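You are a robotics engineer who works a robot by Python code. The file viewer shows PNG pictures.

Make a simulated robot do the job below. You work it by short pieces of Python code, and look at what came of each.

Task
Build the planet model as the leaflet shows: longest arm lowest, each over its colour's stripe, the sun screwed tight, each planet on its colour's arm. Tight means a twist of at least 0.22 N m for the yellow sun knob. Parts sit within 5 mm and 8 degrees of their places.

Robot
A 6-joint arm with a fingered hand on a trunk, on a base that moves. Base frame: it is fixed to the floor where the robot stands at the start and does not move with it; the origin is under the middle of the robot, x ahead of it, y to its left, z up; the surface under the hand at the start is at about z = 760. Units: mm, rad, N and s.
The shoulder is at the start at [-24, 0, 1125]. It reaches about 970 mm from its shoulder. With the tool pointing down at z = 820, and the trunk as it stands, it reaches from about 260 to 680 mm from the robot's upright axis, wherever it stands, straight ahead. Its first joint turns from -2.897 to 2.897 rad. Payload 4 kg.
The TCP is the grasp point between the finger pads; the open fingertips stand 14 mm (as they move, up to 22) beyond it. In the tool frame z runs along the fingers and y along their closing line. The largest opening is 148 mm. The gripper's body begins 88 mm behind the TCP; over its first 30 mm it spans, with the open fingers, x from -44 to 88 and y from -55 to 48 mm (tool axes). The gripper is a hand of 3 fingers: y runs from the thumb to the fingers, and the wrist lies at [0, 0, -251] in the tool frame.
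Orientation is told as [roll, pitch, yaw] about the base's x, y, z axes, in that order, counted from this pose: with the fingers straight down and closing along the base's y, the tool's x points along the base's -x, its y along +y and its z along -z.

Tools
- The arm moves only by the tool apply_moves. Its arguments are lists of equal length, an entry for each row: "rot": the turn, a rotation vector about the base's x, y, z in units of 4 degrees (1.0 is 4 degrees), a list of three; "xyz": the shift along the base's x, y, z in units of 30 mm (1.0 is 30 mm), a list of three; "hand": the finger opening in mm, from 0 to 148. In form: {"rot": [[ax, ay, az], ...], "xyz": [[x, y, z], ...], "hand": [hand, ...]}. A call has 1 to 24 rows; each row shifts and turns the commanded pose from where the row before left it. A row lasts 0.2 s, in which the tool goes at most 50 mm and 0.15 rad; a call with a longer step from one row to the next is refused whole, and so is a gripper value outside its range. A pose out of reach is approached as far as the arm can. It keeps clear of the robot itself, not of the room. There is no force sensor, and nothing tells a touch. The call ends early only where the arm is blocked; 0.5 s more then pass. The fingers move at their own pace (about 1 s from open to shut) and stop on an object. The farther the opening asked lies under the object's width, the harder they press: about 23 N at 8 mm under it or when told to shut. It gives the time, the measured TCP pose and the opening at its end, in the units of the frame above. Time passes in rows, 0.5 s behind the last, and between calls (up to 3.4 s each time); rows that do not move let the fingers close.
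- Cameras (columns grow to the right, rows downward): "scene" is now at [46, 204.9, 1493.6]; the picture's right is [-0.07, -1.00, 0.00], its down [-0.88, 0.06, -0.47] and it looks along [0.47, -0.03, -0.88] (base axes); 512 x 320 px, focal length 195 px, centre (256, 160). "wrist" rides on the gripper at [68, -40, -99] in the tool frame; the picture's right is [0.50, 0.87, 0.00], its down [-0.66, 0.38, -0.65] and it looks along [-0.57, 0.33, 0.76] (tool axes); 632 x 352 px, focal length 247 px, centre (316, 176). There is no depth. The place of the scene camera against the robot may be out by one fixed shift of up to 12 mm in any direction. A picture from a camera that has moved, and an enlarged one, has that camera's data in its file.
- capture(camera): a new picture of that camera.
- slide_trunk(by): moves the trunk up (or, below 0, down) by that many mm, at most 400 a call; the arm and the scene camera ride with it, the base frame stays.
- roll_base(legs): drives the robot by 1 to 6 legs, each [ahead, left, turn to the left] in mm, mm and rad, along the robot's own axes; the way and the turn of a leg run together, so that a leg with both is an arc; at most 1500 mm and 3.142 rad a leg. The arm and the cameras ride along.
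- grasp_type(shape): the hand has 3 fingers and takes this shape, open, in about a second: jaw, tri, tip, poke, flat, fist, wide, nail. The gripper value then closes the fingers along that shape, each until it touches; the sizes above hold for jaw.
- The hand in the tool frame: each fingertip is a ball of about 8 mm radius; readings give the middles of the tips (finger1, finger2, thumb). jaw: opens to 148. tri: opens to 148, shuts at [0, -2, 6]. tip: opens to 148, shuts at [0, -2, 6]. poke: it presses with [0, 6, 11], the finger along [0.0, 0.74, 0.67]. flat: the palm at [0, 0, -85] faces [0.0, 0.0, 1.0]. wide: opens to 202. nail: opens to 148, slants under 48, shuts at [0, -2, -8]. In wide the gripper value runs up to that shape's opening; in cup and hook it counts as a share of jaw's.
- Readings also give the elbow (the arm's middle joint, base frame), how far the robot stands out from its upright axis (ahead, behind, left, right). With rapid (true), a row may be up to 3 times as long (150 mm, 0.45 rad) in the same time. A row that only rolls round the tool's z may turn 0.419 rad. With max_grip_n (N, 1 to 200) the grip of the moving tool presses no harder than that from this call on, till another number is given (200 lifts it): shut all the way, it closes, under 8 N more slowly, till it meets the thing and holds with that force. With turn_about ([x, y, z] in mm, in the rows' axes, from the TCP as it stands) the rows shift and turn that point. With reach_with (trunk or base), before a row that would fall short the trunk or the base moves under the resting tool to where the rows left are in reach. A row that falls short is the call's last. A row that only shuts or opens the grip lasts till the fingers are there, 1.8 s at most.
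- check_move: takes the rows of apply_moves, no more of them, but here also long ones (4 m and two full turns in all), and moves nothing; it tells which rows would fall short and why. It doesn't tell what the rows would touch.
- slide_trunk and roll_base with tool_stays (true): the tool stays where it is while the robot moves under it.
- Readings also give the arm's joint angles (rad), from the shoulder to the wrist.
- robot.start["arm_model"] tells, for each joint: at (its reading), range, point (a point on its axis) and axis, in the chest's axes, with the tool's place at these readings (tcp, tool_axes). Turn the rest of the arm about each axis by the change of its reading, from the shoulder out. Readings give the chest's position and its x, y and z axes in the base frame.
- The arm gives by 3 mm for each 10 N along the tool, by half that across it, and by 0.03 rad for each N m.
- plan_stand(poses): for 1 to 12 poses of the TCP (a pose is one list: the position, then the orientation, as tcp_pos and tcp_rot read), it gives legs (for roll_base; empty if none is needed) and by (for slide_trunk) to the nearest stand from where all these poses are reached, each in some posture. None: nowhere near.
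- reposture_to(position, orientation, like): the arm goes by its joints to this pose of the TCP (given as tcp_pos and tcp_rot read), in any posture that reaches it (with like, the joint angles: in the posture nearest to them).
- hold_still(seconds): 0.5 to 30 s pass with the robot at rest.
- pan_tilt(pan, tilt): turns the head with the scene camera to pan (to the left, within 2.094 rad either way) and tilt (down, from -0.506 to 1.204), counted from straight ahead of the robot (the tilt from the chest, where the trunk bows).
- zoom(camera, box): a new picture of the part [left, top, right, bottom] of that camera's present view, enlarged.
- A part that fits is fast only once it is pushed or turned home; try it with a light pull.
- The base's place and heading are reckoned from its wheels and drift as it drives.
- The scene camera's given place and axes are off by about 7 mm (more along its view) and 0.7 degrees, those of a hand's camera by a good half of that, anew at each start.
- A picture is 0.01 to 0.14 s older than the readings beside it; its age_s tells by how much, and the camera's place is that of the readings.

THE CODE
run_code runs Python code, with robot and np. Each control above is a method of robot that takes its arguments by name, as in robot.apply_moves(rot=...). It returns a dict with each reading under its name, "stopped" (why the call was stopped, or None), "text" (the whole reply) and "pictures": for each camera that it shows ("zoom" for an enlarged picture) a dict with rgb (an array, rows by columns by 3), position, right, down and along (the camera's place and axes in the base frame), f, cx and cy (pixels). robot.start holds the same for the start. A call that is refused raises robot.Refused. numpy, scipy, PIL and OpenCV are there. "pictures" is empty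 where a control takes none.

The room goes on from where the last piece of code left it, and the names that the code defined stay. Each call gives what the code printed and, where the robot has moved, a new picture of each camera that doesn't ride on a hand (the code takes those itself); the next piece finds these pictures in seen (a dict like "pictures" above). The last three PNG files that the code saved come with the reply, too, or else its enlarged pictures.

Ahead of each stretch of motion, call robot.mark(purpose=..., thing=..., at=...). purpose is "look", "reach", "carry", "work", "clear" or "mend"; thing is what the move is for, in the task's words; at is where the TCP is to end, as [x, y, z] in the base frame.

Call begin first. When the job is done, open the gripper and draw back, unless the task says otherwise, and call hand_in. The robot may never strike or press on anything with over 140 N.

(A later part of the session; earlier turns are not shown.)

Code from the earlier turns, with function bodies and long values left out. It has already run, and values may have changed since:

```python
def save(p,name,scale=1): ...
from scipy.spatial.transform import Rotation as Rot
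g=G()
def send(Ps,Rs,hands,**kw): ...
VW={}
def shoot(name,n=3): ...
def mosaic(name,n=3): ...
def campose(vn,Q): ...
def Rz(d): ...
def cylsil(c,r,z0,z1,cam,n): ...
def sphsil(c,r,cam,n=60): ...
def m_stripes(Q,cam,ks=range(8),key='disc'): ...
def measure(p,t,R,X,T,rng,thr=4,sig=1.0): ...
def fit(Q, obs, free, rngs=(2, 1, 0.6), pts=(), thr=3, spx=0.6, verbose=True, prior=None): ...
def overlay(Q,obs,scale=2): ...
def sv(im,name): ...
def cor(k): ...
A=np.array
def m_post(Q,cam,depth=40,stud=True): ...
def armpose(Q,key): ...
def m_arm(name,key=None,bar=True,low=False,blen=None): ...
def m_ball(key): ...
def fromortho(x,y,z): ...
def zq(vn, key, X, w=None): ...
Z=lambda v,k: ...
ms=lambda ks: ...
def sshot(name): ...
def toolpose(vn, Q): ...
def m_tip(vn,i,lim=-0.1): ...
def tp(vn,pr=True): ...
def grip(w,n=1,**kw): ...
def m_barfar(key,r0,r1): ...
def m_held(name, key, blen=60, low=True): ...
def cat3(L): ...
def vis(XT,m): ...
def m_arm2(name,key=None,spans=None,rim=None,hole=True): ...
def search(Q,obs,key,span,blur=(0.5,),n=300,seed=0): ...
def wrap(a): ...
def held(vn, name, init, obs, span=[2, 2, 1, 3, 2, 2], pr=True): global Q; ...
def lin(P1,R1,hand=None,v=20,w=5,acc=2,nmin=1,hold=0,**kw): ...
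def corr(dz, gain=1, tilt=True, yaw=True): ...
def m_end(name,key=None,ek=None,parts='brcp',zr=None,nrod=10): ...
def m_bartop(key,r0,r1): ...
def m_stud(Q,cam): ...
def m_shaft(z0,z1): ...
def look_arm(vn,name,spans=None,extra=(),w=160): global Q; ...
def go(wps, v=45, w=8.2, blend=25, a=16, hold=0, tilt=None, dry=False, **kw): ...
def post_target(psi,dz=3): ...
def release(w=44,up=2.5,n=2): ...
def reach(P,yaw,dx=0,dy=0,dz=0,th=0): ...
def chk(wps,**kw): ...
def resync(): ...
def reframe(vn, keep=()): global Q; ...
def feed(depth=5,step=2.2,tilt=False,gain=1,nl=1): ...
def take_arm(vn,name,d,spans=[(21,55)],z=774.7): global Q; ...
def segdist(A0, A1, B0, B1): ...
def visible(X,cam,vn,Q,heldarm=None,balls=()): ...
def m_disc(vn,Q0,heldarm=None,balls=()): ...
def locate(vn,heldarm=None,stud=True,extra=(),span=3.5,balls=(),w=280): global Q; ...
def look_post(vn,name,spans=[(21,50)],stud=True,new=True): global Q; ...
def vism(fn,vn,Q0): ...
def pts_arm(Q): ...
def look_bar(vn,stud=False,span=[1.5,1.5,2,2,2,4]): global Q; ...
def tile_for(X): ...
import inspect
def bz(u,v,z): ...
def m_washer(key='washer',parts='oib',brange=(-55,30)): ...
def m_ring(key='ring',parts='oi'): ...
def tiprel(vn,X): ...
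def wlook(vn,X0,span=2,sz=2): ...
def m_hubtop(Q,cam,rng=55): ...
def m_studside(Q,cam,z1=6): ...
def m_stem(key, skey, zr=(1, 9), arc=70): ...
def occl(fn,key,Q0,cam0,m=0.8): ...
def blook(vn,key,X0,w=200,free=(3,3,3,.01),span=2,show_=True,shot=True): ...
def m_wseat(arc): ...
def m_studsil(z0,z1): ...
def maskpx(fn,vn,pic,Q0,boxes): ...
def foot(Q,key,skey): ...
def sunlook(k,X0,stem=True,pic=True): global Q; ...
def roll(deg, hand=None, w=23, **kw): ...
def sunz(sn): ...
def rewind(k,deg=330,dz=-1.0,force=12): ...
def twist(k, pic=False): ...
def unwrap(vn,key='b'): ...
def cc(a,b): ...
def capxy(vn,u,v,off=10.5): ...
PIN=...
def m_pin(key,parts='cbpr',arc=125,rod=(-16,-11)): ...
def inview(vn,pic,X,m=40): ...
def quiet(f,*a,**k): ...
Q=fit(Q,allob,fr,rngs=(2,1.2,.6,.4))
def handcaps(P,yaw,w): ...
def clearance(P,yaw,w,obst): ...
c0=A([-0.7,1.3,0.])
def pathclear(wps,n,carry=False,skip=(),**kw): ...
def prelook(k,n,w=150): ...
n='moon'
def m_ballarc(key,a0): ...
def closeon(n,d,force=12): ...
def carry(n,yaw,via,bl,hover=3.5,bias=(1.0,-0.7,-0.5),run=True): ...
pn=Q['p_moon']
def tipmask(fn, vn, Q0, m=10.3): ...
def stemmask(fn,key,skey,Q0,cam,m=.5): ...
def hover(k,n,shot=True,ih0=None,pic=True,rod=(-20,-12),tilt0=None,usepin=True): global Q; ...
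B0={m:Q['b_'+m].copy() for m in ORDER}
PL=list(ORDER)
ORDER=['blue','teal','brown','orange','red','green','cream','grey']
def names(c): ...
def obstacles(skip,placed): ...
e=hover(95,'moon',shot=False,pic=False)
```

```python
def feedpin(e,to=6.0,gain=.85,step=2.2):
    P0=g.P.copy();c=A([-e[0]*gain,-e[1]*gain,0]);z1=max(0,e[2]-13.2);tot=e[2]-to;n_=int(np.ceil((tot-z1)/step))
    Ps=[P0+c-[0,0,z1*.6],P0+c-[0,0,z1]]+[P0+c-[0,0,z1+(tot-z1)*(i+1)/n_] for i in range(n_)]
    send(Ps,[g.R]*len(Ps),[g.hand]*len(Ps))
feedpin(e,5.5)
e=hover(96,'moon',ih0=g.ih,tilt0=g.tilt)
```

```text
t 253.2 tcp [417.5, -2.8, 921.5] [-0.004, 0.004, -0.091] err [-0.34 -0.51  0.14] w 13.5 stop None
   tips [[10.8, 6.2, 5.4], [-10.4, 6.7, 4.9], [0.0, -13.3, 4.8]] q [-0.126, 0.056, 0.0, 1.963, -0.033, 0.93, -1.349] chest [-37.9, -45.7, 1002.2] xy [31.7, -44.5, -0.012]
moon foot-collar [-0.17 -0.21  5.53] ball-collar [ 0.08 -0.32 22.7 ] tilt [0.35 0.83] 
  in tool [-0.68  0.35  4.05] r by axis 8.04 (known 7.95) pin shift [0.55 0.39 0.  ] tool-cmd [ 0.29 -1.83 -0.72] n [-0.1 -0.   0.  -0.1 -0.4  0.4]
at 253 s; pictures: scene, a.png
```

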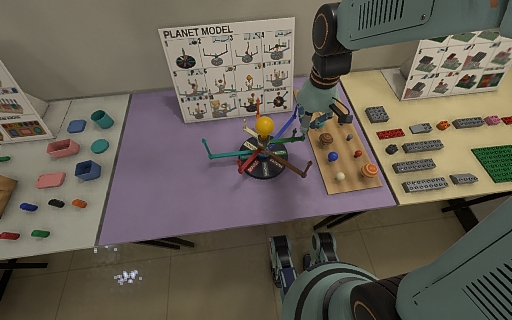

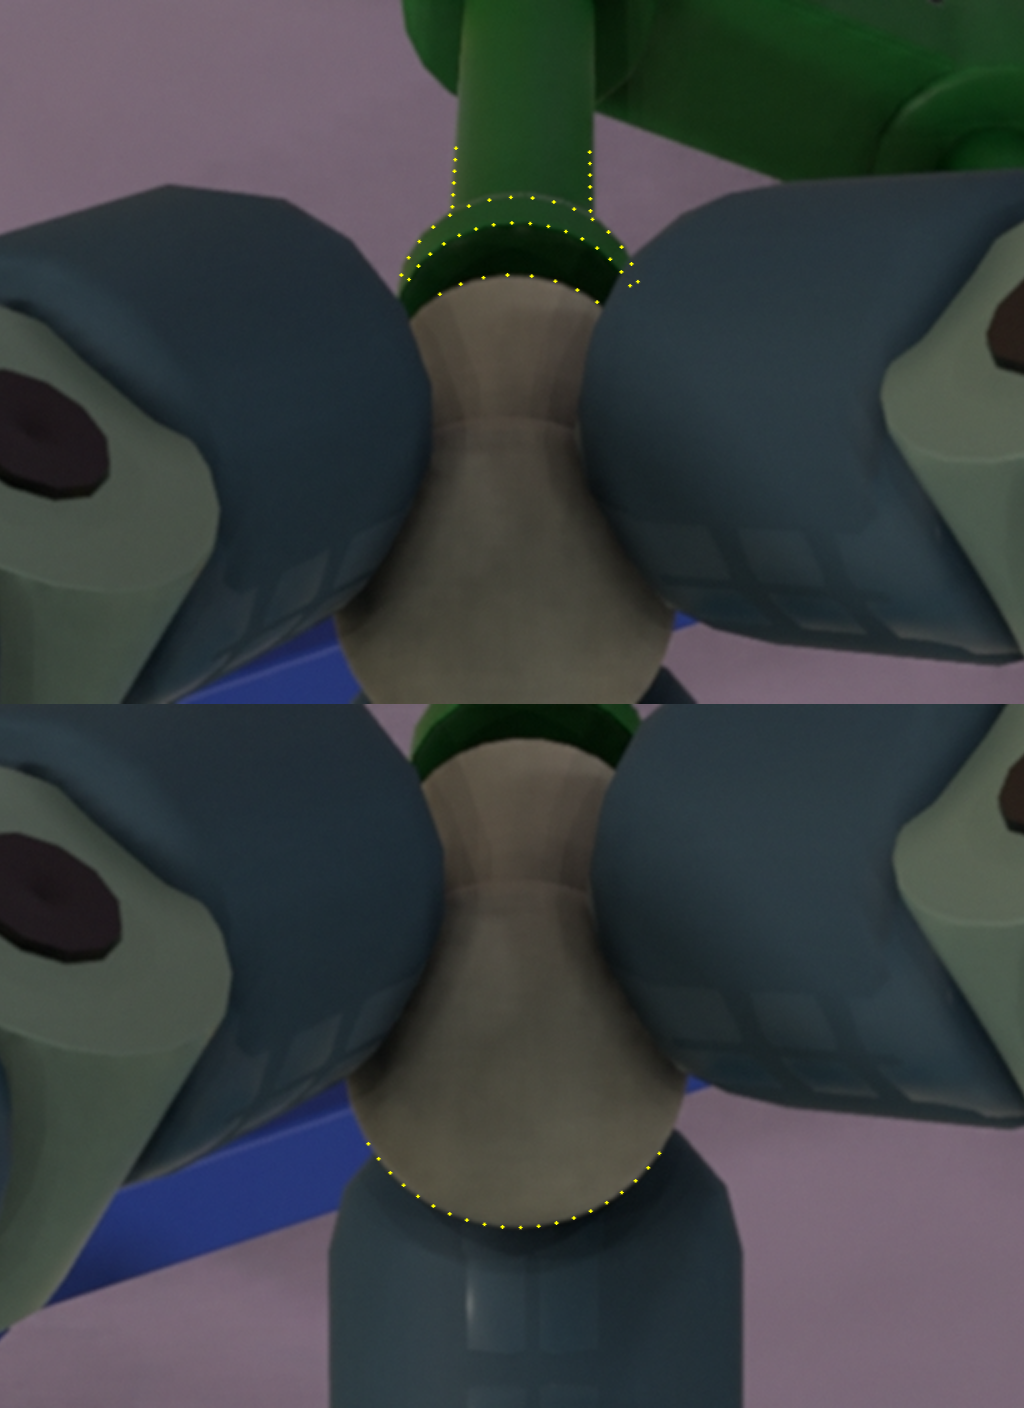

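```python
def gapof(vn,n,e):
    cw=campose(vn,Q)[0];d=Q['p_'+n]-cw;h=d[:2]/np.linalg.norm(d[:2]);return e[2]+(e[:2]@h)*(-d[2])/np.linalg.norm(d[:2])
def down(dz,step=2.2):
    P0=g.P.copy();n_=max(1,int(np.ceil(abs(dz)/step)));send([P0-[0,0,dz*(i+1)/n_] for i in range(n_)],[g.R]*n_,[g.hand]*n_)
print('gap',gapof('v96','moon',e))
robot.mark(purpose='work',thing='moon (white planet)',at=[418,-3,915])
down(5.5+2.5)
e=hover(97,'moon',ih0=g.ih,tilt0=g.tilt);print('gap',gapof('v97','moon',e))
```

```text
gap 5.1368185372792325
t 254.2 tcp [417.2, -2.4, 914.9] [-0.004, 0.002, -0.091] err [-0.64 -0.11  1.54] w 13.5 stop None
   tips [[10.8, 6.2, 5.4], [-10.8, 6.1, 5.2], [0.0, -13.3, 4.8]] q [-0.126, 0.063, 0.0, 1.972, -0.035, 0.913, -1.347] chest [-38.1, -45.8, 1002.2] xy [31.7, -44.5, -0.012]
moon foot-collar [-0.04  0.16  0.08] ball-collar [ 0.21  0.15 17.25] tilt [0.03 0.84] 
  in tool [-0.78  0.26  3.71] r by axis 8.03 (known 7.95) pin shift [0.72 0.41 0.  ] tool-cmd [ 0.5  -1.24  1.49] n [-1.1  0.6  0.1 -0.6  0.1 -1.4]
gap 0.12061972443461418
at 254 s; pictures: scene, a.png
```

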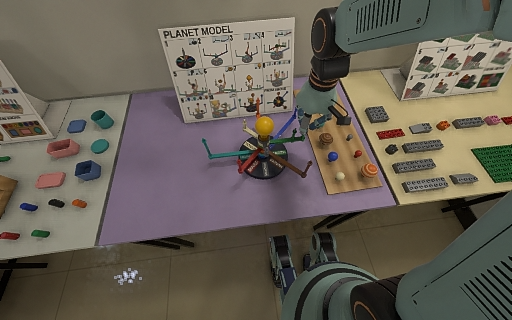

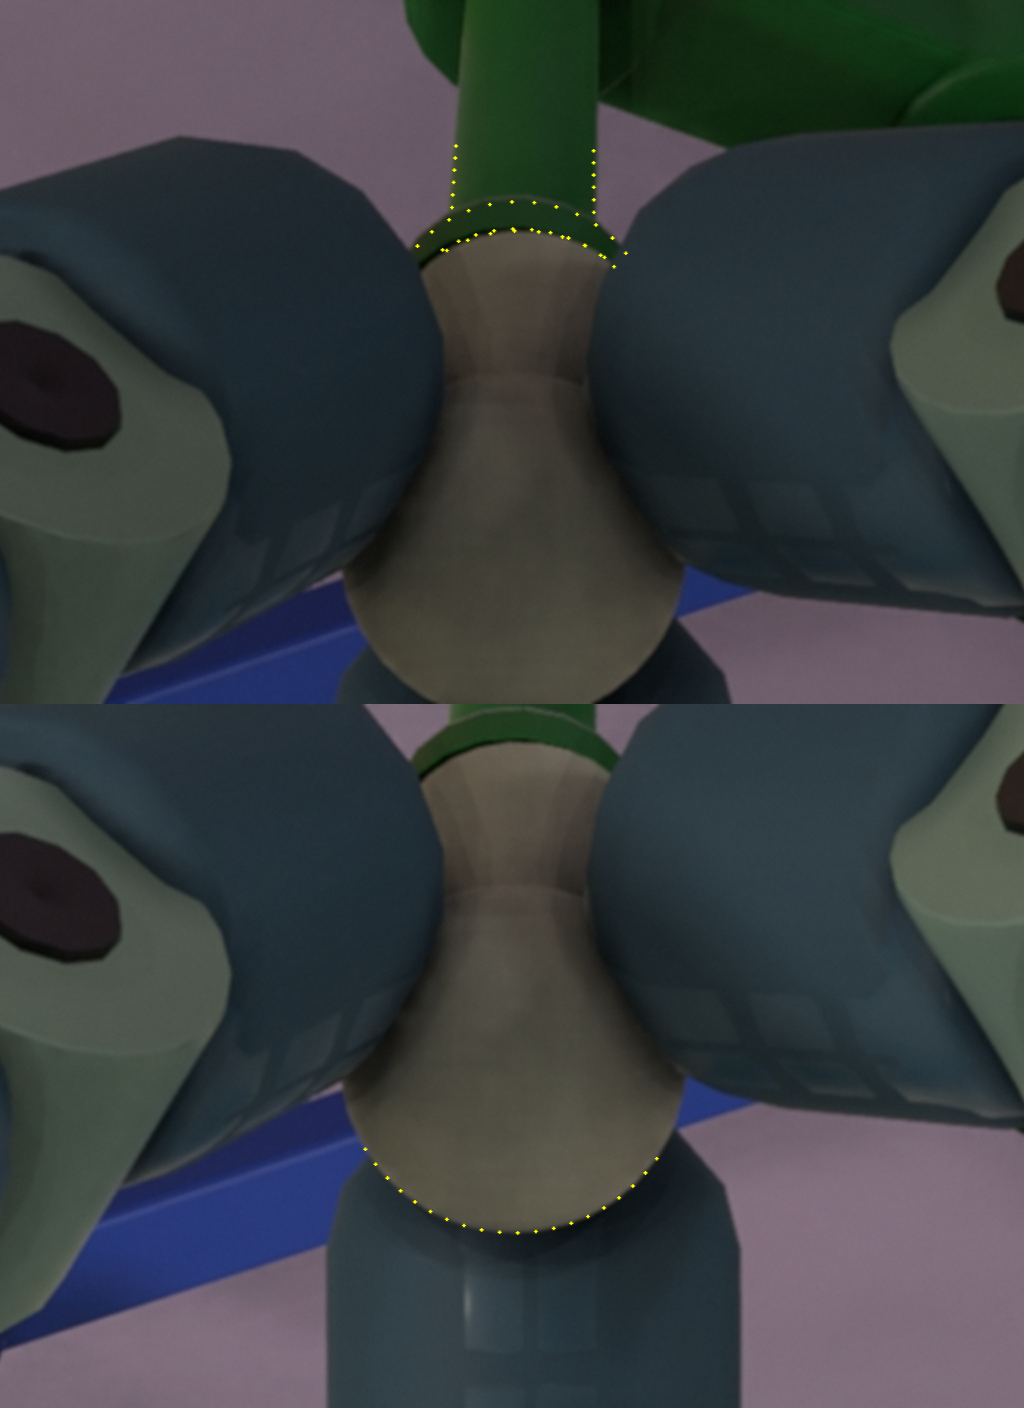

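```python
down(-4.0)
e=hover(98,'moon',ih0=g.ih,tilt0=g.tilt);print('gap',gapof('v98','moon',e))
```

```text
t 254.9 tcp [416.6, -2.9, 916.8] [-0.004, 0.004, -0.091] err [-1.24 -0.61 -0.56] w 13.5 stop None
   tips [[10.8, 6.2, 5.4], [-10.8, 6.1, 5.2], [0.0, -13.3, 4.8]] q [-0.126, 0.059, 0.0, 1.969, -0.035, 0.922, -1.347] chest [-38.0, -45.7, 1002.1] xy [31.7, -44.5, -0.012]
moon foot-collar [-1.1  -0.46  2.  ] ball-collar [-0.8  -0.54 19.17] tilt [0.29 1.  ] 
  in tool [-0.73  0.29  4.03] r by axis 8.04 (known 7.95) pin shift [1.28 0.89 0.  ] tool-cmd [ 0.1  -1.49 -0.28] n [ 0.4 -0.   0.5 -0.1 -0.3 -0.2]
gap 0.09339835476188574
at 255 s; pictures: scene, a.png
```

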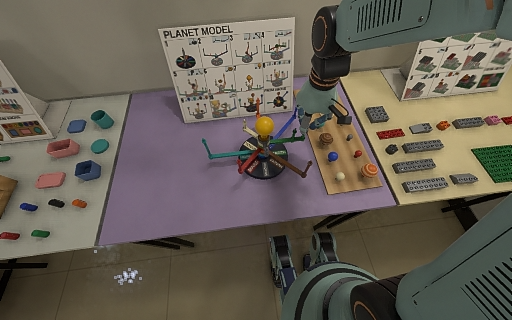

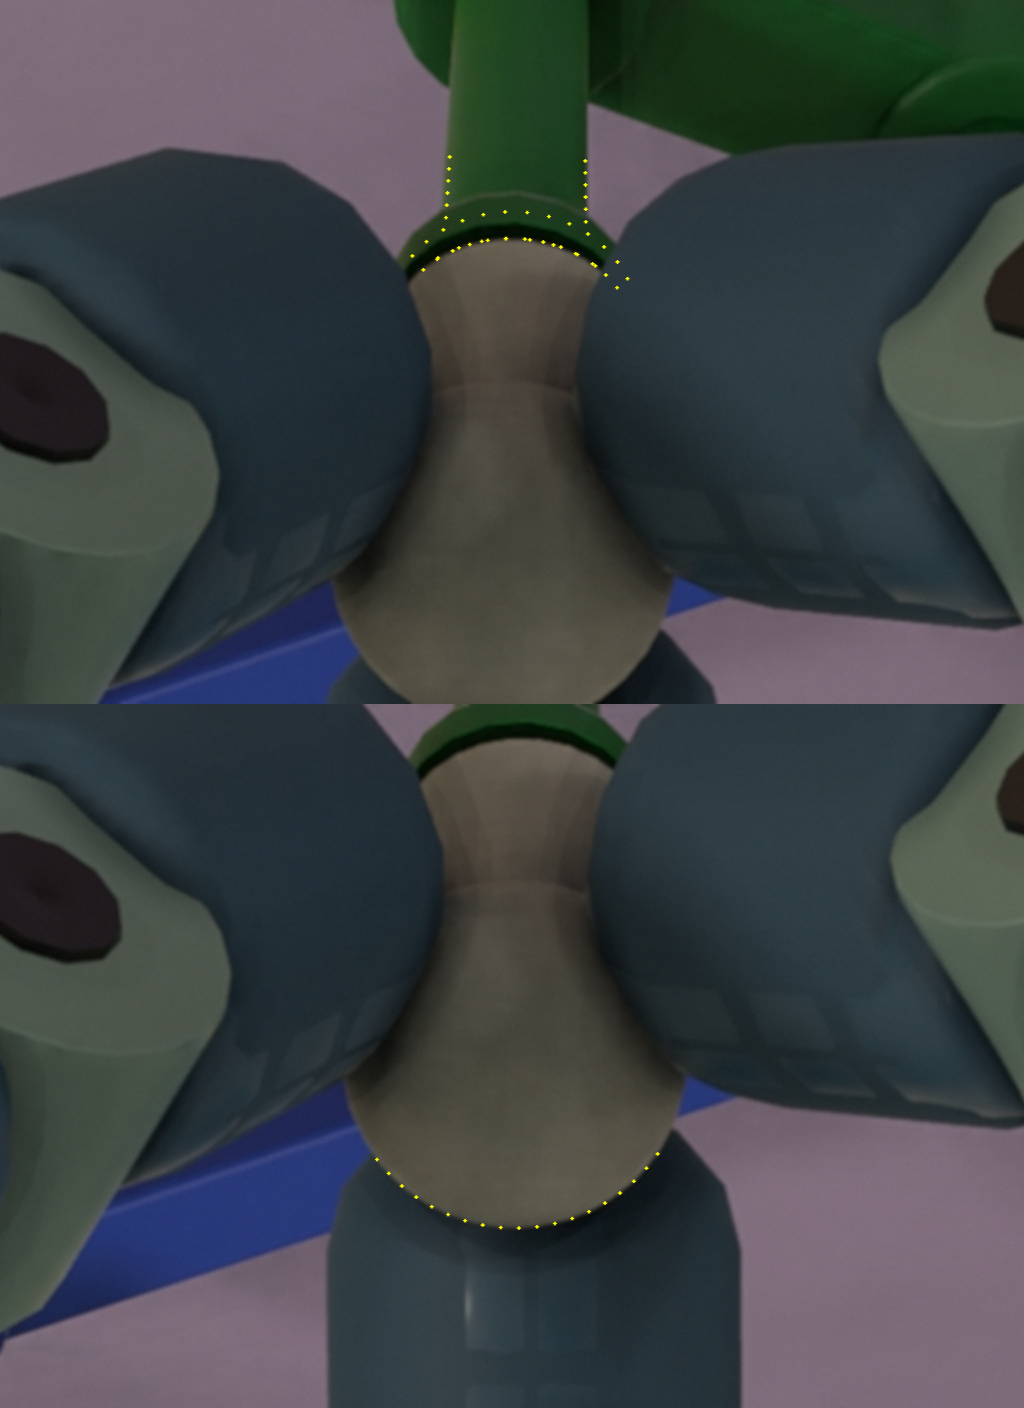

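```python
sshot('s98');Q['n_s98']=np.zeros(6);z0=zq('s98','w',Q['p_earth']+[0,-10,0],36)
P0=g.P.copy()
zs_=[3,7,11,12,10,7.5,5,2.5,0,-2.5,-5,-7.4]
send([P0+[0,0,z] for z in zs_],[g.R]*len(zs_),[g.hand]*len(zs_),max_grip_n=20)
e=hover(99,'moon',ih0=g.ih,tilt0=g.tilt);print('gap',gapof('v99','moon',e))
sshot('s99');Q['n_s99']=np.zeros(6);z1=zq('s99','w',Q['p_earth']+[0,-10,0],36)
for s,z in (('s98',z0),('s99',z1)):
    ob=[(s,z,m_pin('p_earth'))];Q2=quiet(fit,Q,ob,{'p_earth':[.001,2,3]},rngs=(2,1,.6));print(s,Q2['p_earth'])
```

```text
t 257.7 tcp [417.8, -2.5, 912.7] [-0.001, -0.001, -0.089] err [-0.04 -0.21  2.74] w 14.3 stop None
   tips [[9.8, 6.4, 4.2], [-10.8, 6.1, 5.2], [0.3, -12.7, 3.7]] q [-0.124, 0.065, 0.0, 1.976, -0.035, 0.904, -1.349] chest [-38.3, -45.8, 1002.2] xy [31.7, -44.5, -0.012]
moon foot-collar [ 0.06  0.19 -0.14] ball-collar [ 0.25 -0.04 17.02] tilt [0.75 0.65] 
  in tool [-0.96  0.31  2.2 ] r by axis 8.00 (known 7.95) pin shift [1.17 0.01 0.  ] tool-cmd [ 0.79 -1.87  3.15] n [-0.1 -0.1  0.2 -0.3 -0.2  0.2]
gap 0.04906859553852763
s98 [416.85  28.67 894.13]
s99 [416.85  28.53 894.43]
at 258 s; pictures: scene, a.png
```

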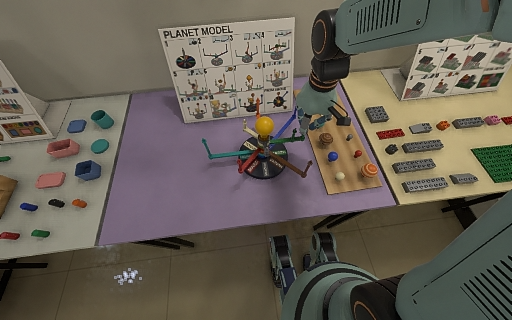

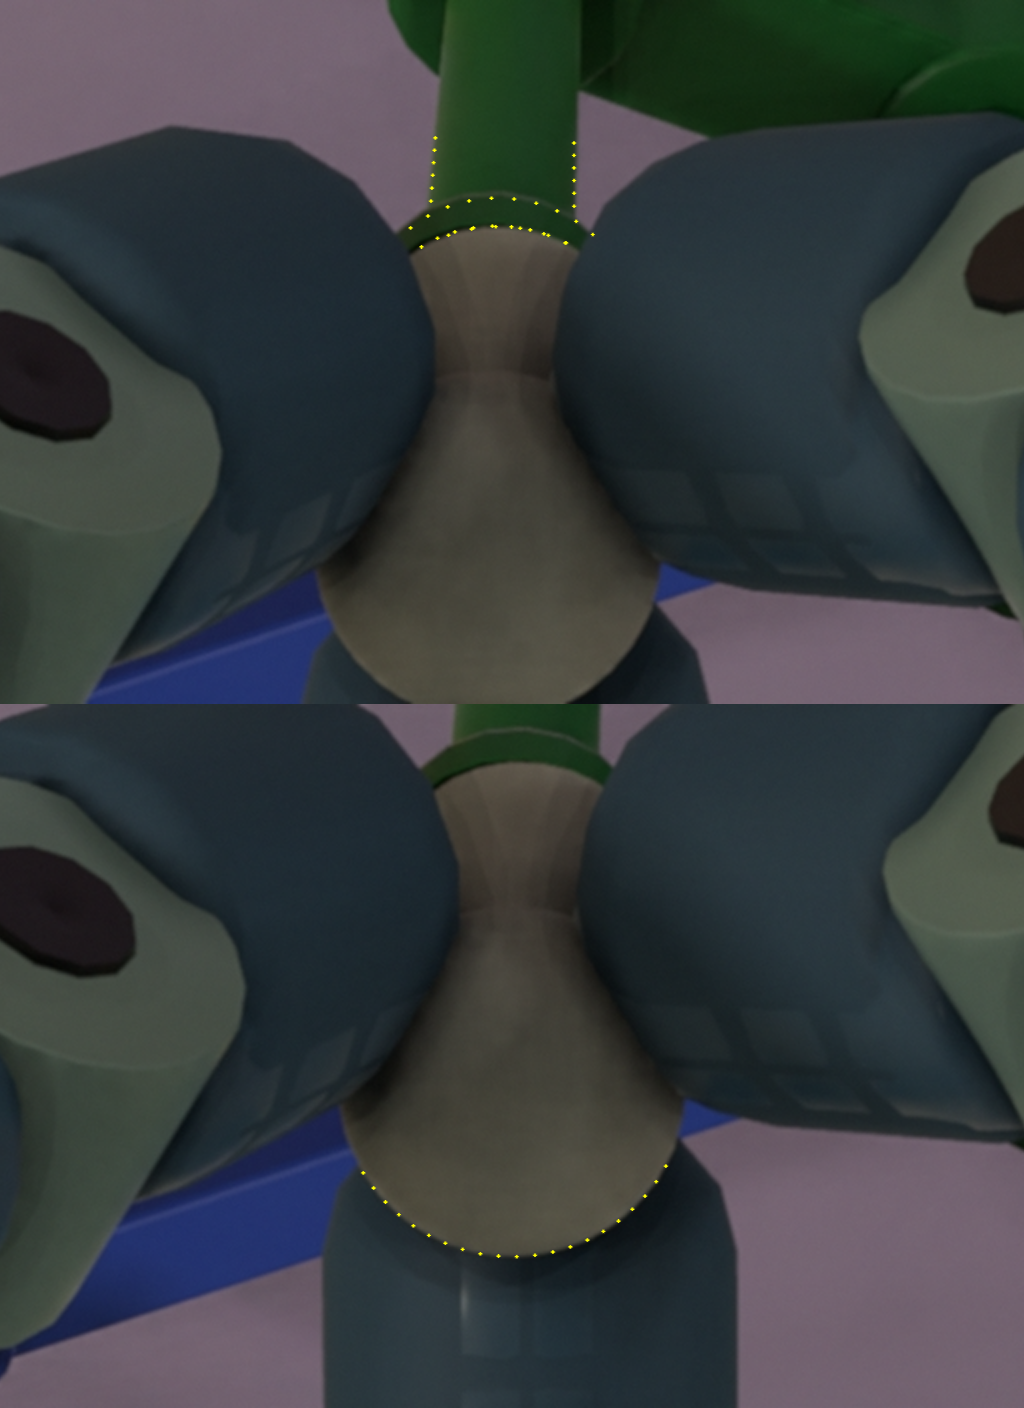

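```python
down(3.0)
e=hover(100,'moon',ih0=g.ih,tilt0=g.tilt,pic=False);print('gap',gapof('v100','moon',e))
P,R=toolpose('v100',Q);load=P[2]-g.P[2]+0.6;print('load mm',load,'finger give',4.05-g.ih[2])
down(-(load+min(1.2,4.05-g.ih[2])+1.0),3)
e=hover(101,'moon',ih0=g.ih,tilt0=g.tilt);print('gap',gapof('v101','moon',e))
```

```text
t 258.6 tcp [419.4, -1.0, 910.8] [-0.001, -0.001, -0.089] err [1.56 1.29 3.84] w 14.2 stop None
   tips [[8.9, 5.0, 4.1], [-11.2, 5.3, 5.1], [0.1, -12.0, 4.2]] q [-0.126, 0.072, 0.0, 1.979, -0.035, 0.895, -1.347] chest [-38.2, -45.9, 1002.1] xy [31.7, -44.5, -0.012]
moon foot-collar [ 0.   -0.01  0.06] ball-collar [ 0.32 -0.12 17.23] tilt [0.37 1.05] 
  in tool [-1.34 -0.01 -1.67] r by axis 7.96 (known 7.95) pin shift [ 1.89 -0.03  0.  ] tool-cmd [ 1.24 -1.65  2.48] n [-0.2 -0.1 -0.1 -0.2 -0.3  0.1]
gap 0.06179185191624493
load mm 3.0846620274199723 finger give 5.715519258681438
t 259.5 tcp [418.3, -1.8, 911.8] [-0.001, 0.001, -0.089] err [ 0.46  0.49 -0.44] w 14.4 stop None
   tips [[8.9, 5.0, 4.1], [-11.6, 4.8, 3.2], [0.1, -12.0, 4.2]] q [-0.126, 0.066, 0.0, 1.977, -0.035, 0.902, -1.349] chest [-37.9, -45.7, 1002.1] xy [31.7, -44.5, -0.012]
moon foot-collar [-0.6  -0.29  2.2 ] ball-collar [-0.37 -0.31 19.37] tilt [0.07 0.74] 
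  in tool [-1.08 -0.03 -1.62] r by axis 8.01 (known 7.95) pin shift [ 1.76  0.37 -0.  ] tool-cmd [ 0.67 -1.45 -0.61] n [-1.4  0.3  0.8 -0.5 -0.7 -0.5]
gap 1.1725849878788916
at 259 s; pictures: scene, a.png
```

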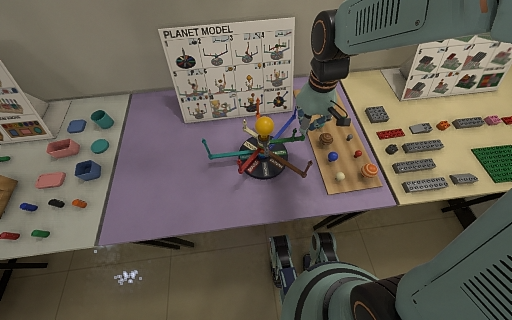

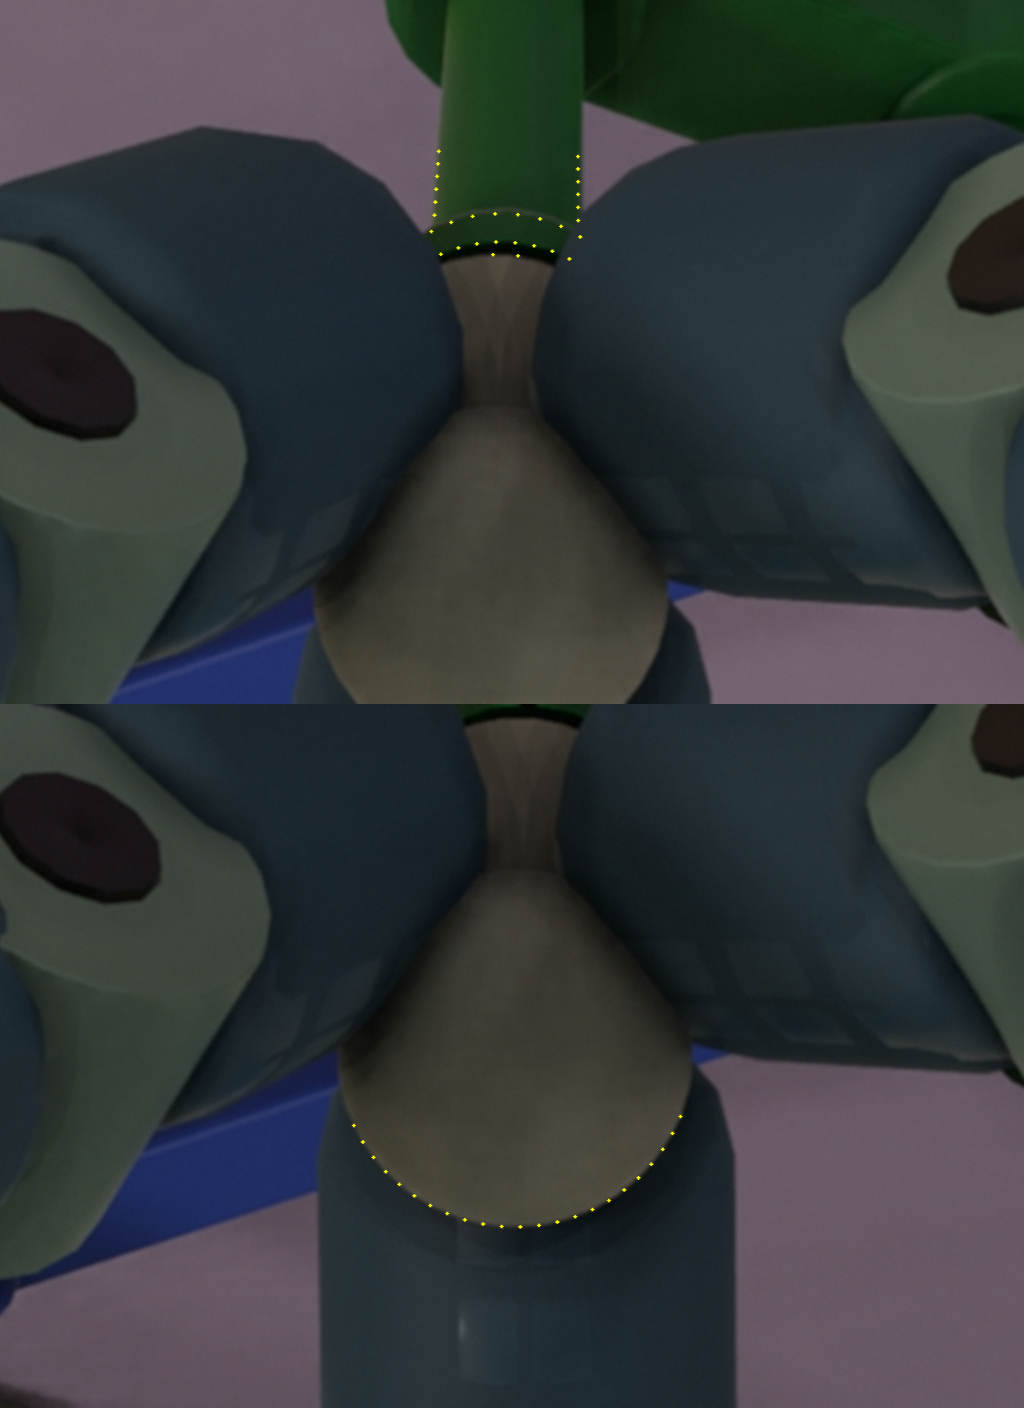

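```python
down(2.2)
robot.mark(purpose='clear',thing='moon (white planet)',at=[418,-2,911])
send([g.P+[0,0,.8]]*2,[g.R]*2,[28]*2,max_grip_n=12)
g.placed.append('moon')
def approach(n,yaw,via,bl,run=True,extra=16):
    b=B0[n];w=round(2*b[3]+extra);T=A(b[:3])+[0,0,5.0]-A([0.3,-1.0,-0.3])
    wps=[list(p) if len(p)>4 else [*p,w] for p in via]+[[T[0],T[1],T[2]+b[3]+16,yaw,w],[T[0],T[1],T[2],yaw,w,10]];bl=list(bl)+[5]
    c=pathclear(wps,n,blend=bl);chk(wps,blend=bl)
    if run and c>1.5:
        robot.mark(purpose='reach',thing=n+' planet',at=[float(v) for v in T]);go(wps,blend=bl);return True
    return False
n='mars'
if approach(n,-15,[[g.P[0],g.P[1],955,g.yaw,28],[392,-140,935,-12],[382,-196,870,-15]],[15,40,25]):
    d=prelook(102,n);print('correction',d)
    sshot('s102');Q['n_s102']=np.zeros(6);save(zq('s102','w',Q['p_moon']+[0,0,8],36),'b.png',2)
```

```text
t 260.2 tcp [417.7, -2.0, 909.9] [-0.001, 0.001, -0.089] err [-0.14  0.29 -0.14] w 14.3 stop None
   tips [[8.9, 5.0, 4.1], [-11.6, 5.8, 3.5], [0.1, -12.0, 4.2]] q [-0.126, 0.068, 0.0, 1.979, -0.035, 0.899, -1.349] chest [-38.0, -45.7, 1002.2] xy [31.7, -44.5, -0.012]
t 261.3 tcp [417.7, -2.0, 909.4] [-0.003, 0.001, -0.089] err [-0.14  0.29 -1.44] w 28.8 stop None
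   tips [[18.0, 11.4, 5.7], [-18.7, 10.9, 6.0], [0.0, -21.5, 5.2]] q [-0.126, 0.07, 0.0, 1.979, -0.035, 0.897, -1.347] chest [-37.9, -45.7, 1002.2] xy [31.7, -44.5, -0.012]
clearance (np.float64(2.1), 'moon', array([418.,  -2., 918.,  -5.])) rows 12
12 every row is in reach
t 264.1 tcp [382.8, -195.5, 796.8] [0.002, 0.002, -0.269] err [1.19 0.59 1.3 ] w 38.0 stop None
   tips [[23.4, 13.2, 6.5], [-23.3, 13.5, 5.6], [-0.1, -26.5, 6.6]] q [0.372, 0.269, 0.0, 2.108, 0.131, 0.586, -1.791] chest [-37.8, -45.7, 1002.2] xy [31.7, -44.5, -0.012]
z fixed: in tool [ 1.18 -0.42  5.31] r 10.779236743060213 | r fixed: in tool [ 1.17 -0.41  5.31] | ball [-1.48  0.6  -0.  ] tool-cmd [ 0.07 -0.33  0.  ]
correction [-2.26 -1.15 -0.61]
at 264 s; pictures: scene, a.png, b.png
```

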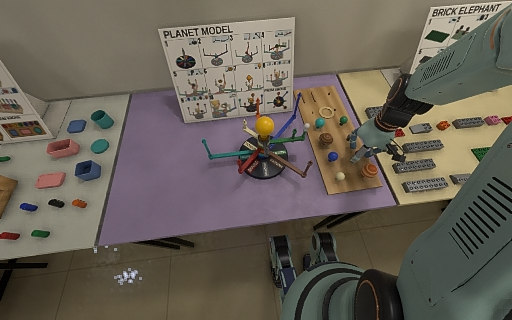

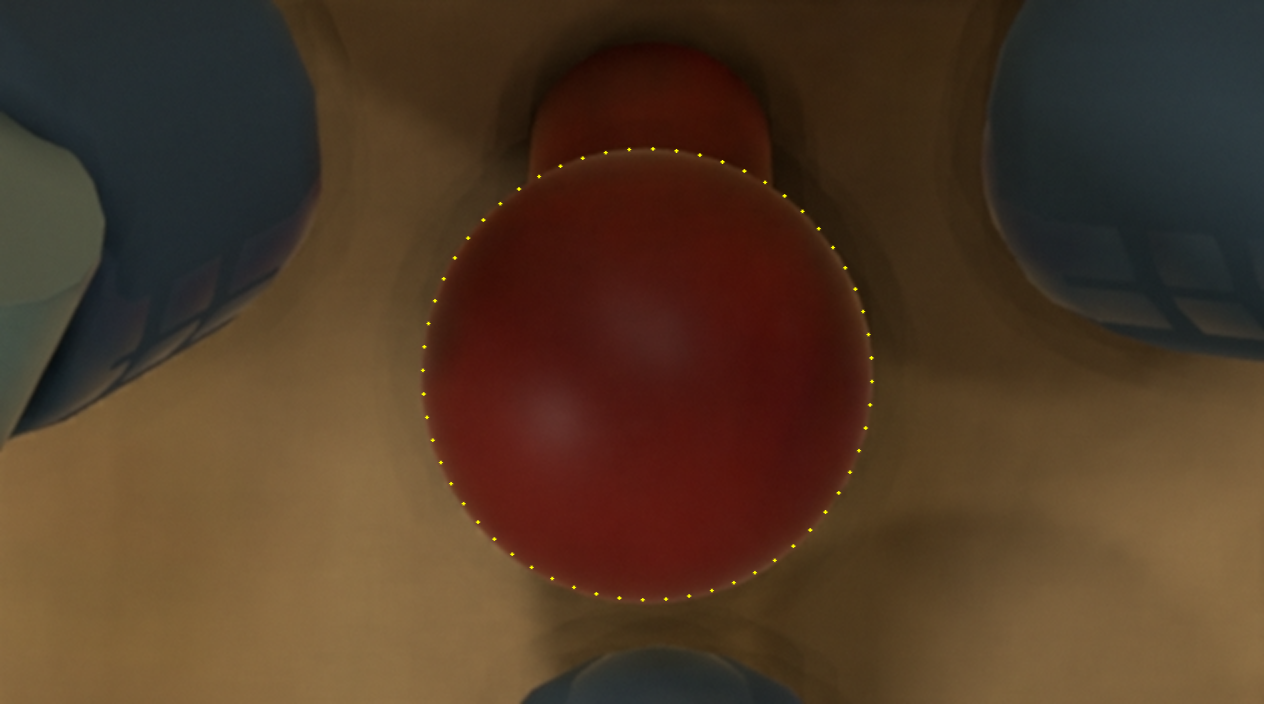

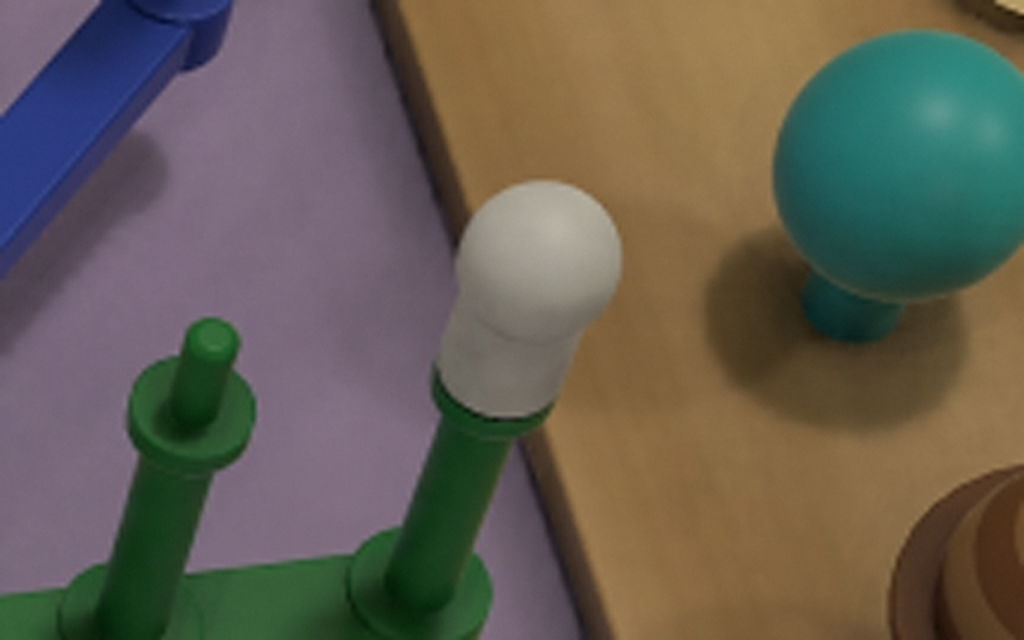

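```python
closeon(n,d*A([.9,.9,.5]),force=15)
pn=Q['p_'+n]
if carry(n,-15,[[378,-190,870,-15],[345,-60,958,-15],[326,120,960,-15],[pn[0]-1,pn[1]-3,958,-15]],[30,50,40,12],bias=(0.3,-0.5,-0.6)):
    e=hover(103,n)
```

```text
t 265.3 tcp [380.7, -195.6, 795.6] [0.0, 0.002, -0.269] err [1.13 1.53 0.41] w 20.2 stop None
   tips [[14.3, 7.8, 5.3], [-12.7, 7.4, 4.5], [0.2, -16.1, 4.8]] q [0.375, 0.269, 0.0, 2.115, 0.133, 0.581, -1.796] chest [-38.0, -45.7, 1002.2] xy [31.7, -44.5, -0.012]
clearance (np.float64(19.6), 'jupiter', array([ 380., -197.,  797.,  -15.])) rows 18
18 every row is in reach
t 269.2 tcp [331.8, 195.8, 938.0] [0.0, 0.002, -0.269] err [ 0.75  1.06 -0.33] w 20.2 stop None
   tips [[14.3, 7.8, 5.3], [-12.7, 7.4, 4.5], [0.2, -16.1, 4.8]] q [-0.695, 0.044, 0.0, 1.979, -0.15, 0.972, -0.545] chest [-37.9, -45.6, 1002.2] xy [31.7, -44.5, -0.012]
mars foot-collar [ 0.62  1.99 17.44] ball-collar [ 2.26  0.95 38.73] tilt [2.81 4.4 ] 
  in tool [0.4  0.07 3.48] r by axis 11.21 (known 10.79) pin shift [-1.24 -0.69  0.  ] tool-cmd [ 1.69 -0.43  0.23] n [-0.8  0.5  0.2  0.   0.6 -0.6]
at 269 s; pictures: scene, a.png
```

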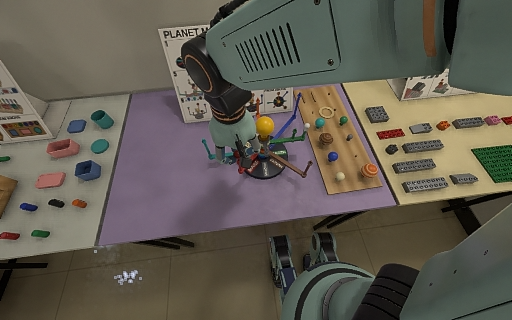

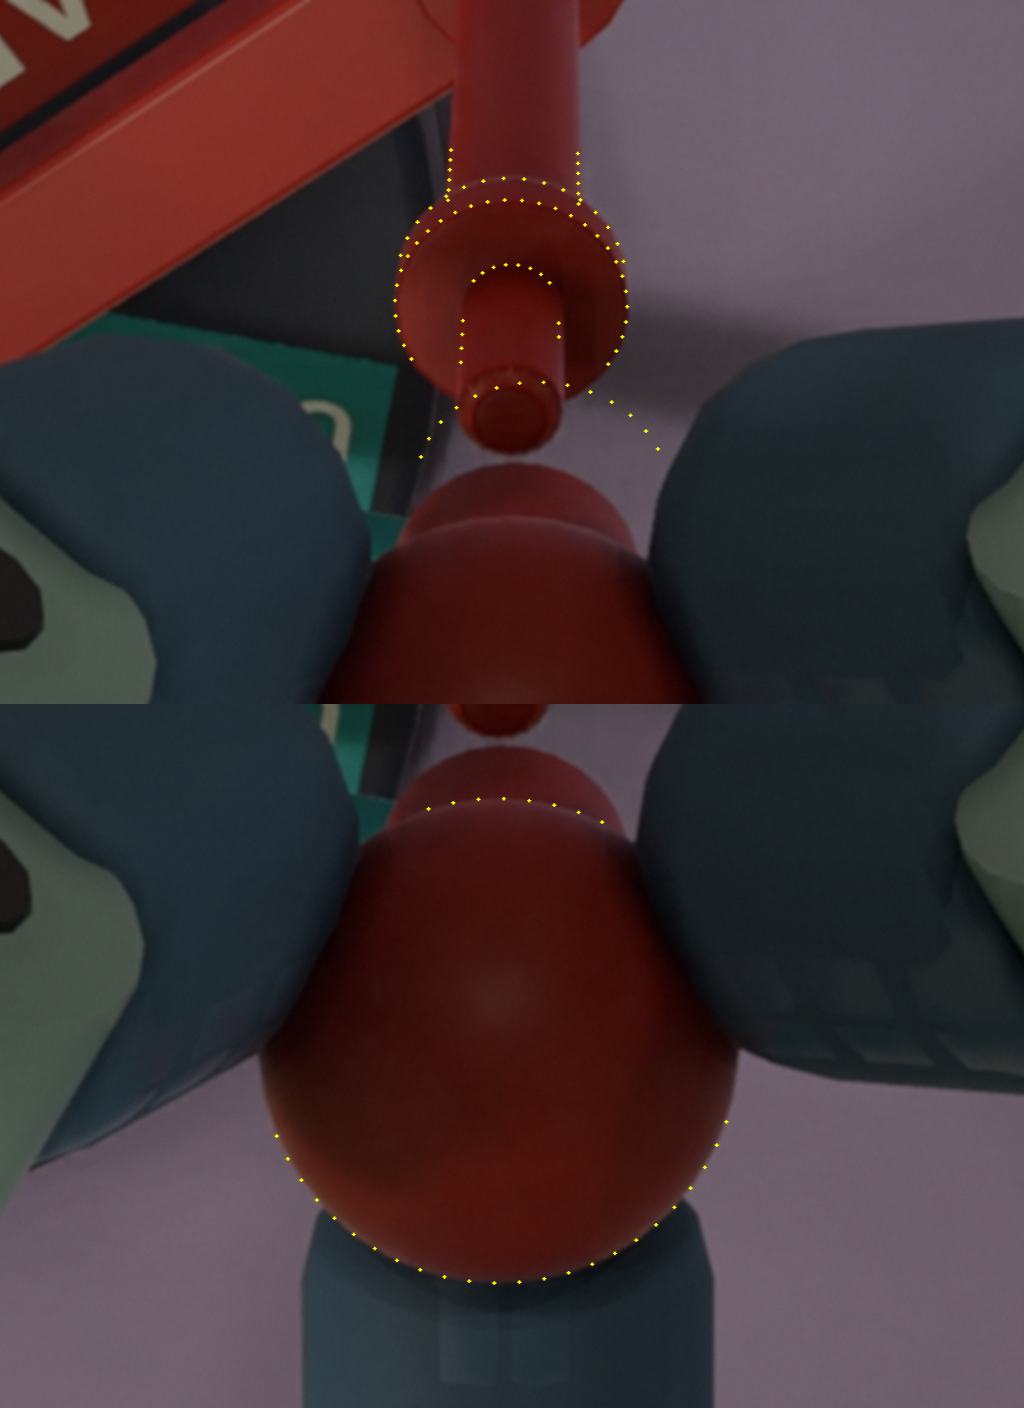

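```python
src=inspect.getsource(hover).replace("[.001,.001,.001,.001,2.5,2.5],n=400","[.001,.001,.001,.001,tspan,tspan],n=900").replace("usepin=True","usepin=True,tspan=2.5").replace("{key:[.001,.001,.001,.001,4,4]}","{key:[.001,.001,.001,.001,8,8]}")
hover_src=src;exec(src)
Q['b_mars'][3]=10.95
e=hover(103,n,shot=False,tilt0=[2,-7],tspan=3.5)
sshot('s103');Q['n_s103']=np.zeros(6);save(zq('s103','w',pn+[0,0,22],40),'b.png',2)
```

```text
mars foot-collar [ 6.49  2.03 16.87] ball-collar [ 2.84  1.06 37.92] tilt [ 2.61 -9.83] 
  in tool [-0.13  0.35  4.3 ] r by axis 11.21 (known 10.95) pin shift [-1.24 -0.67 -0.  ] tool-cmd [ 1.69 -0.43  0.23] n [-0.8  0.5  0.2  0.   0.6 -0.6]
at 269 s; pictures: a.png, b.png
```

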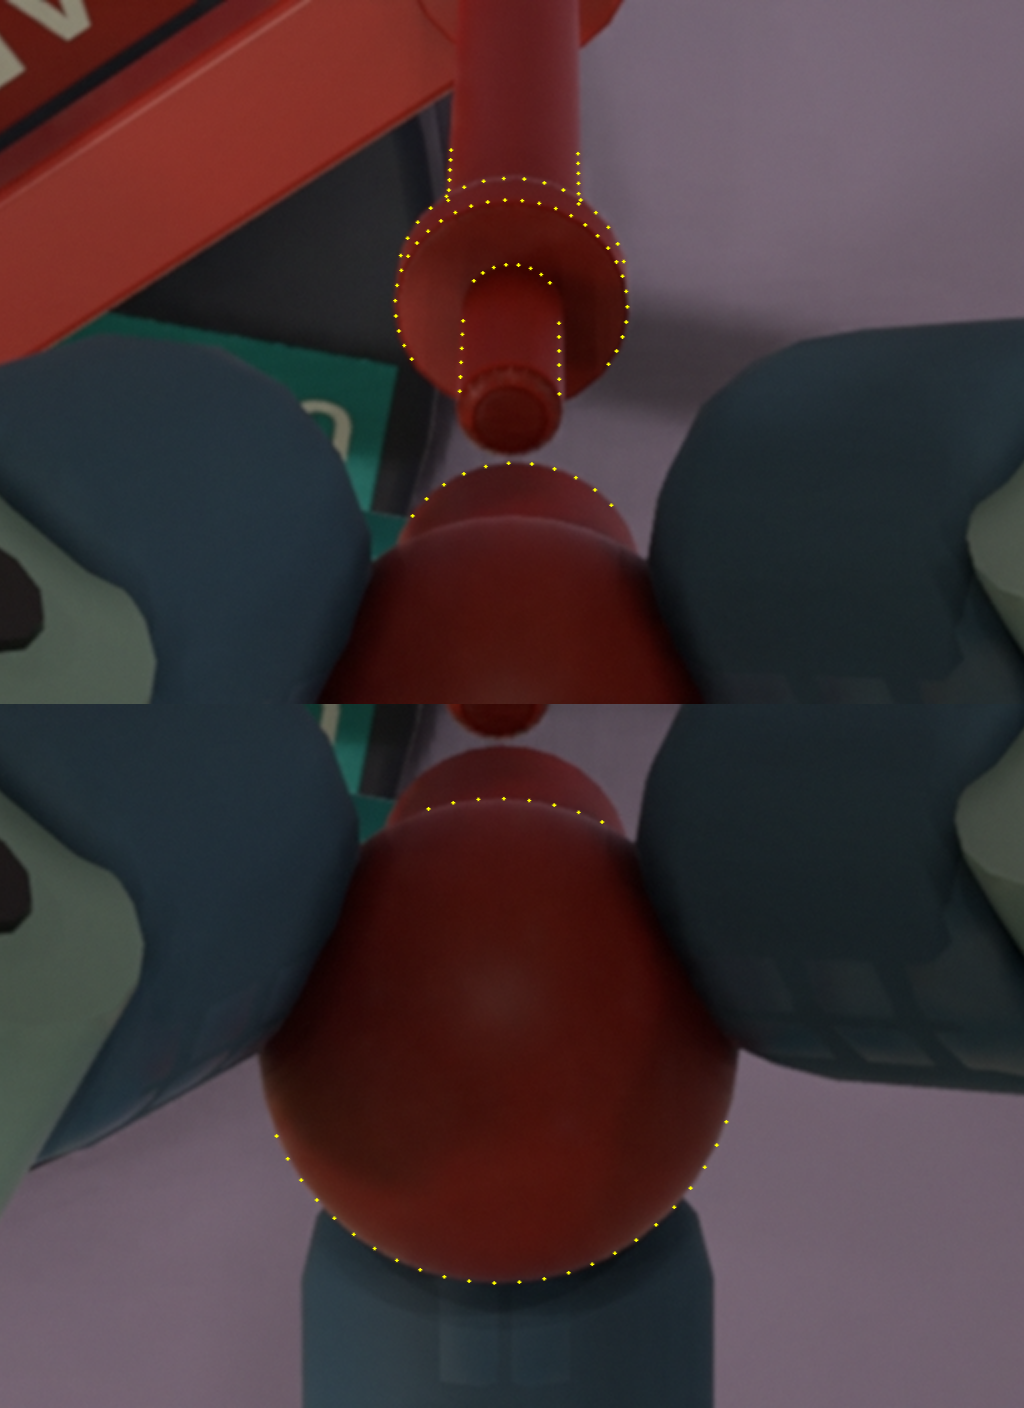

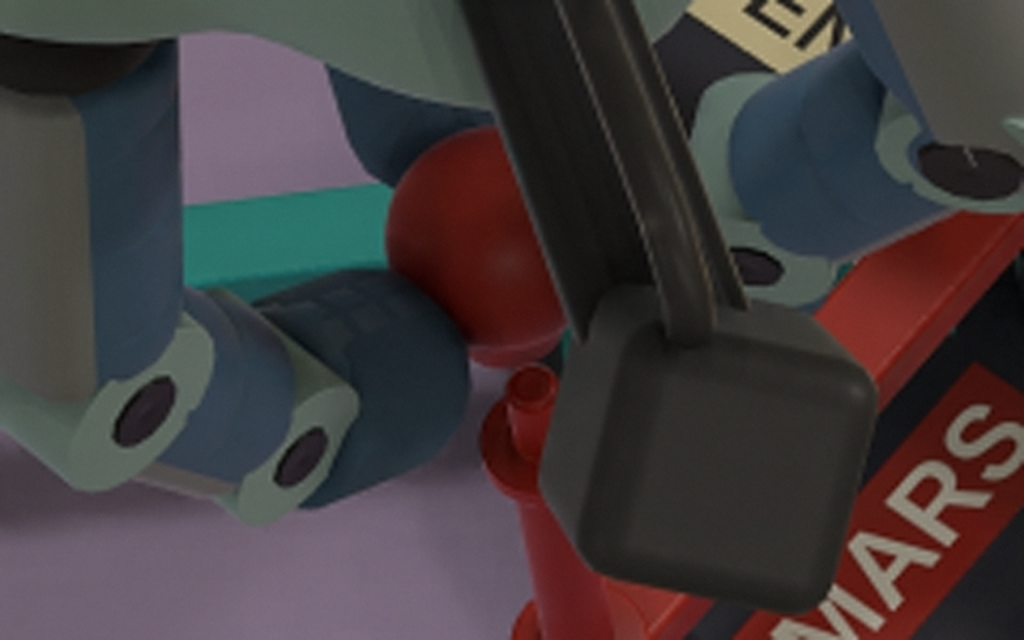

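```python
vn='v103';cw=campose(vn,Q)[0];pw=VW[vn]['z']['w'];key='b_mars'
op=[(vn,pw,tipmask(stemmask(occl(m_pin('p_mars',rod=(-20,-12)),key,Q,cw),key,'st_mars',Q,cw),vn,Q))]
Q2=search(Q,op,'p_mars',[2,2,.001]);Q2=fit(Q2,op,{'p_mars':[3,3,3]},rngs=(1.2,.8,.5))
Q['p_mars']=A([330.9,194.0,895.3])
e=hover(103,n,shot=False,tilt0=g.tilt,ih0=g.ih,pic=False)
def upright(n,e,dz=0,nrow=4,gain=1.):
    # lean the hand about the ball so that the stem is upright and over the pin
    dR=Rot.from_rotvec(-np.radians([*g.tilt,0])).as_matrix();L=Q['st_'+n][1]
    off=e-Rot.from_rotvec(np.radians([*g.tilt,0])).apply([0,0,-L])   # ball - collar
    lever=g.R@(g.ih-c0);P1=g.P+A([-off[0]*gain,-off[1]*gain,dz])-(dR@lever-lever)
    lin(P1,dR@g.R,v=6,w=4,nmin=nrow);g.tilt=A([0.,0.])
upright(n,e,dz=-2)
e=hover(104,n,ih0=g.ih,tilt0=g.tilt)
```

```text
fit: [(77, 0.47)]
   p_mars [329.62 193.44 897.41] +- [0.3  0.07 0.64]
mars foot-collar [ 5.97  1.92 17.92] ball-collar [ 2.32  0.93 38.96] tilt [ 2.66 -9.85] 
  in tool [-0.12  0.35  4.3 ] r by axis 11.21 (known 10.95) pin shift [-0.27 -0.3  -0.  ] tool-cmd [ 1.69 -0.43  0.23] n [-0.8  0.5  0.2  0.   0.6 -0.6]
t 270.5 tcp [329.9, 193.5, 934.7] [-0.091, 0.154, -0.276] err [ 0.44 -0.5  -1.39] w 20.3 stop None
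   tips [[14.3, 7.8, 5.3], [-12.7, 7.4, 4.5], [0.2, -16.1, 4.8]] q [-0.653, 0.138, 0.0, 1.859, -0.061, 1.152, -0.632] chest [-38.0, -45.8, 1002.2] xy [31.7, -44.5, -0.012]
mars foot-collar [-0.62 -1.27 15.11] ball-collar [-0.56 -1.38 36.48] tilt [0.31 0.17] 
  in tool [-0.18  0.19  4.2 ] r by axis 11.22 (known 10.95) pin shift [ 0.16 -0.5  -0.  ] tool-cmd [ 1.55 -1.83 -0.13] n [-0.5  0.6  0.4  0.1 -0.2 -0.3]
at 270 s; pictures: scene, a.png
```

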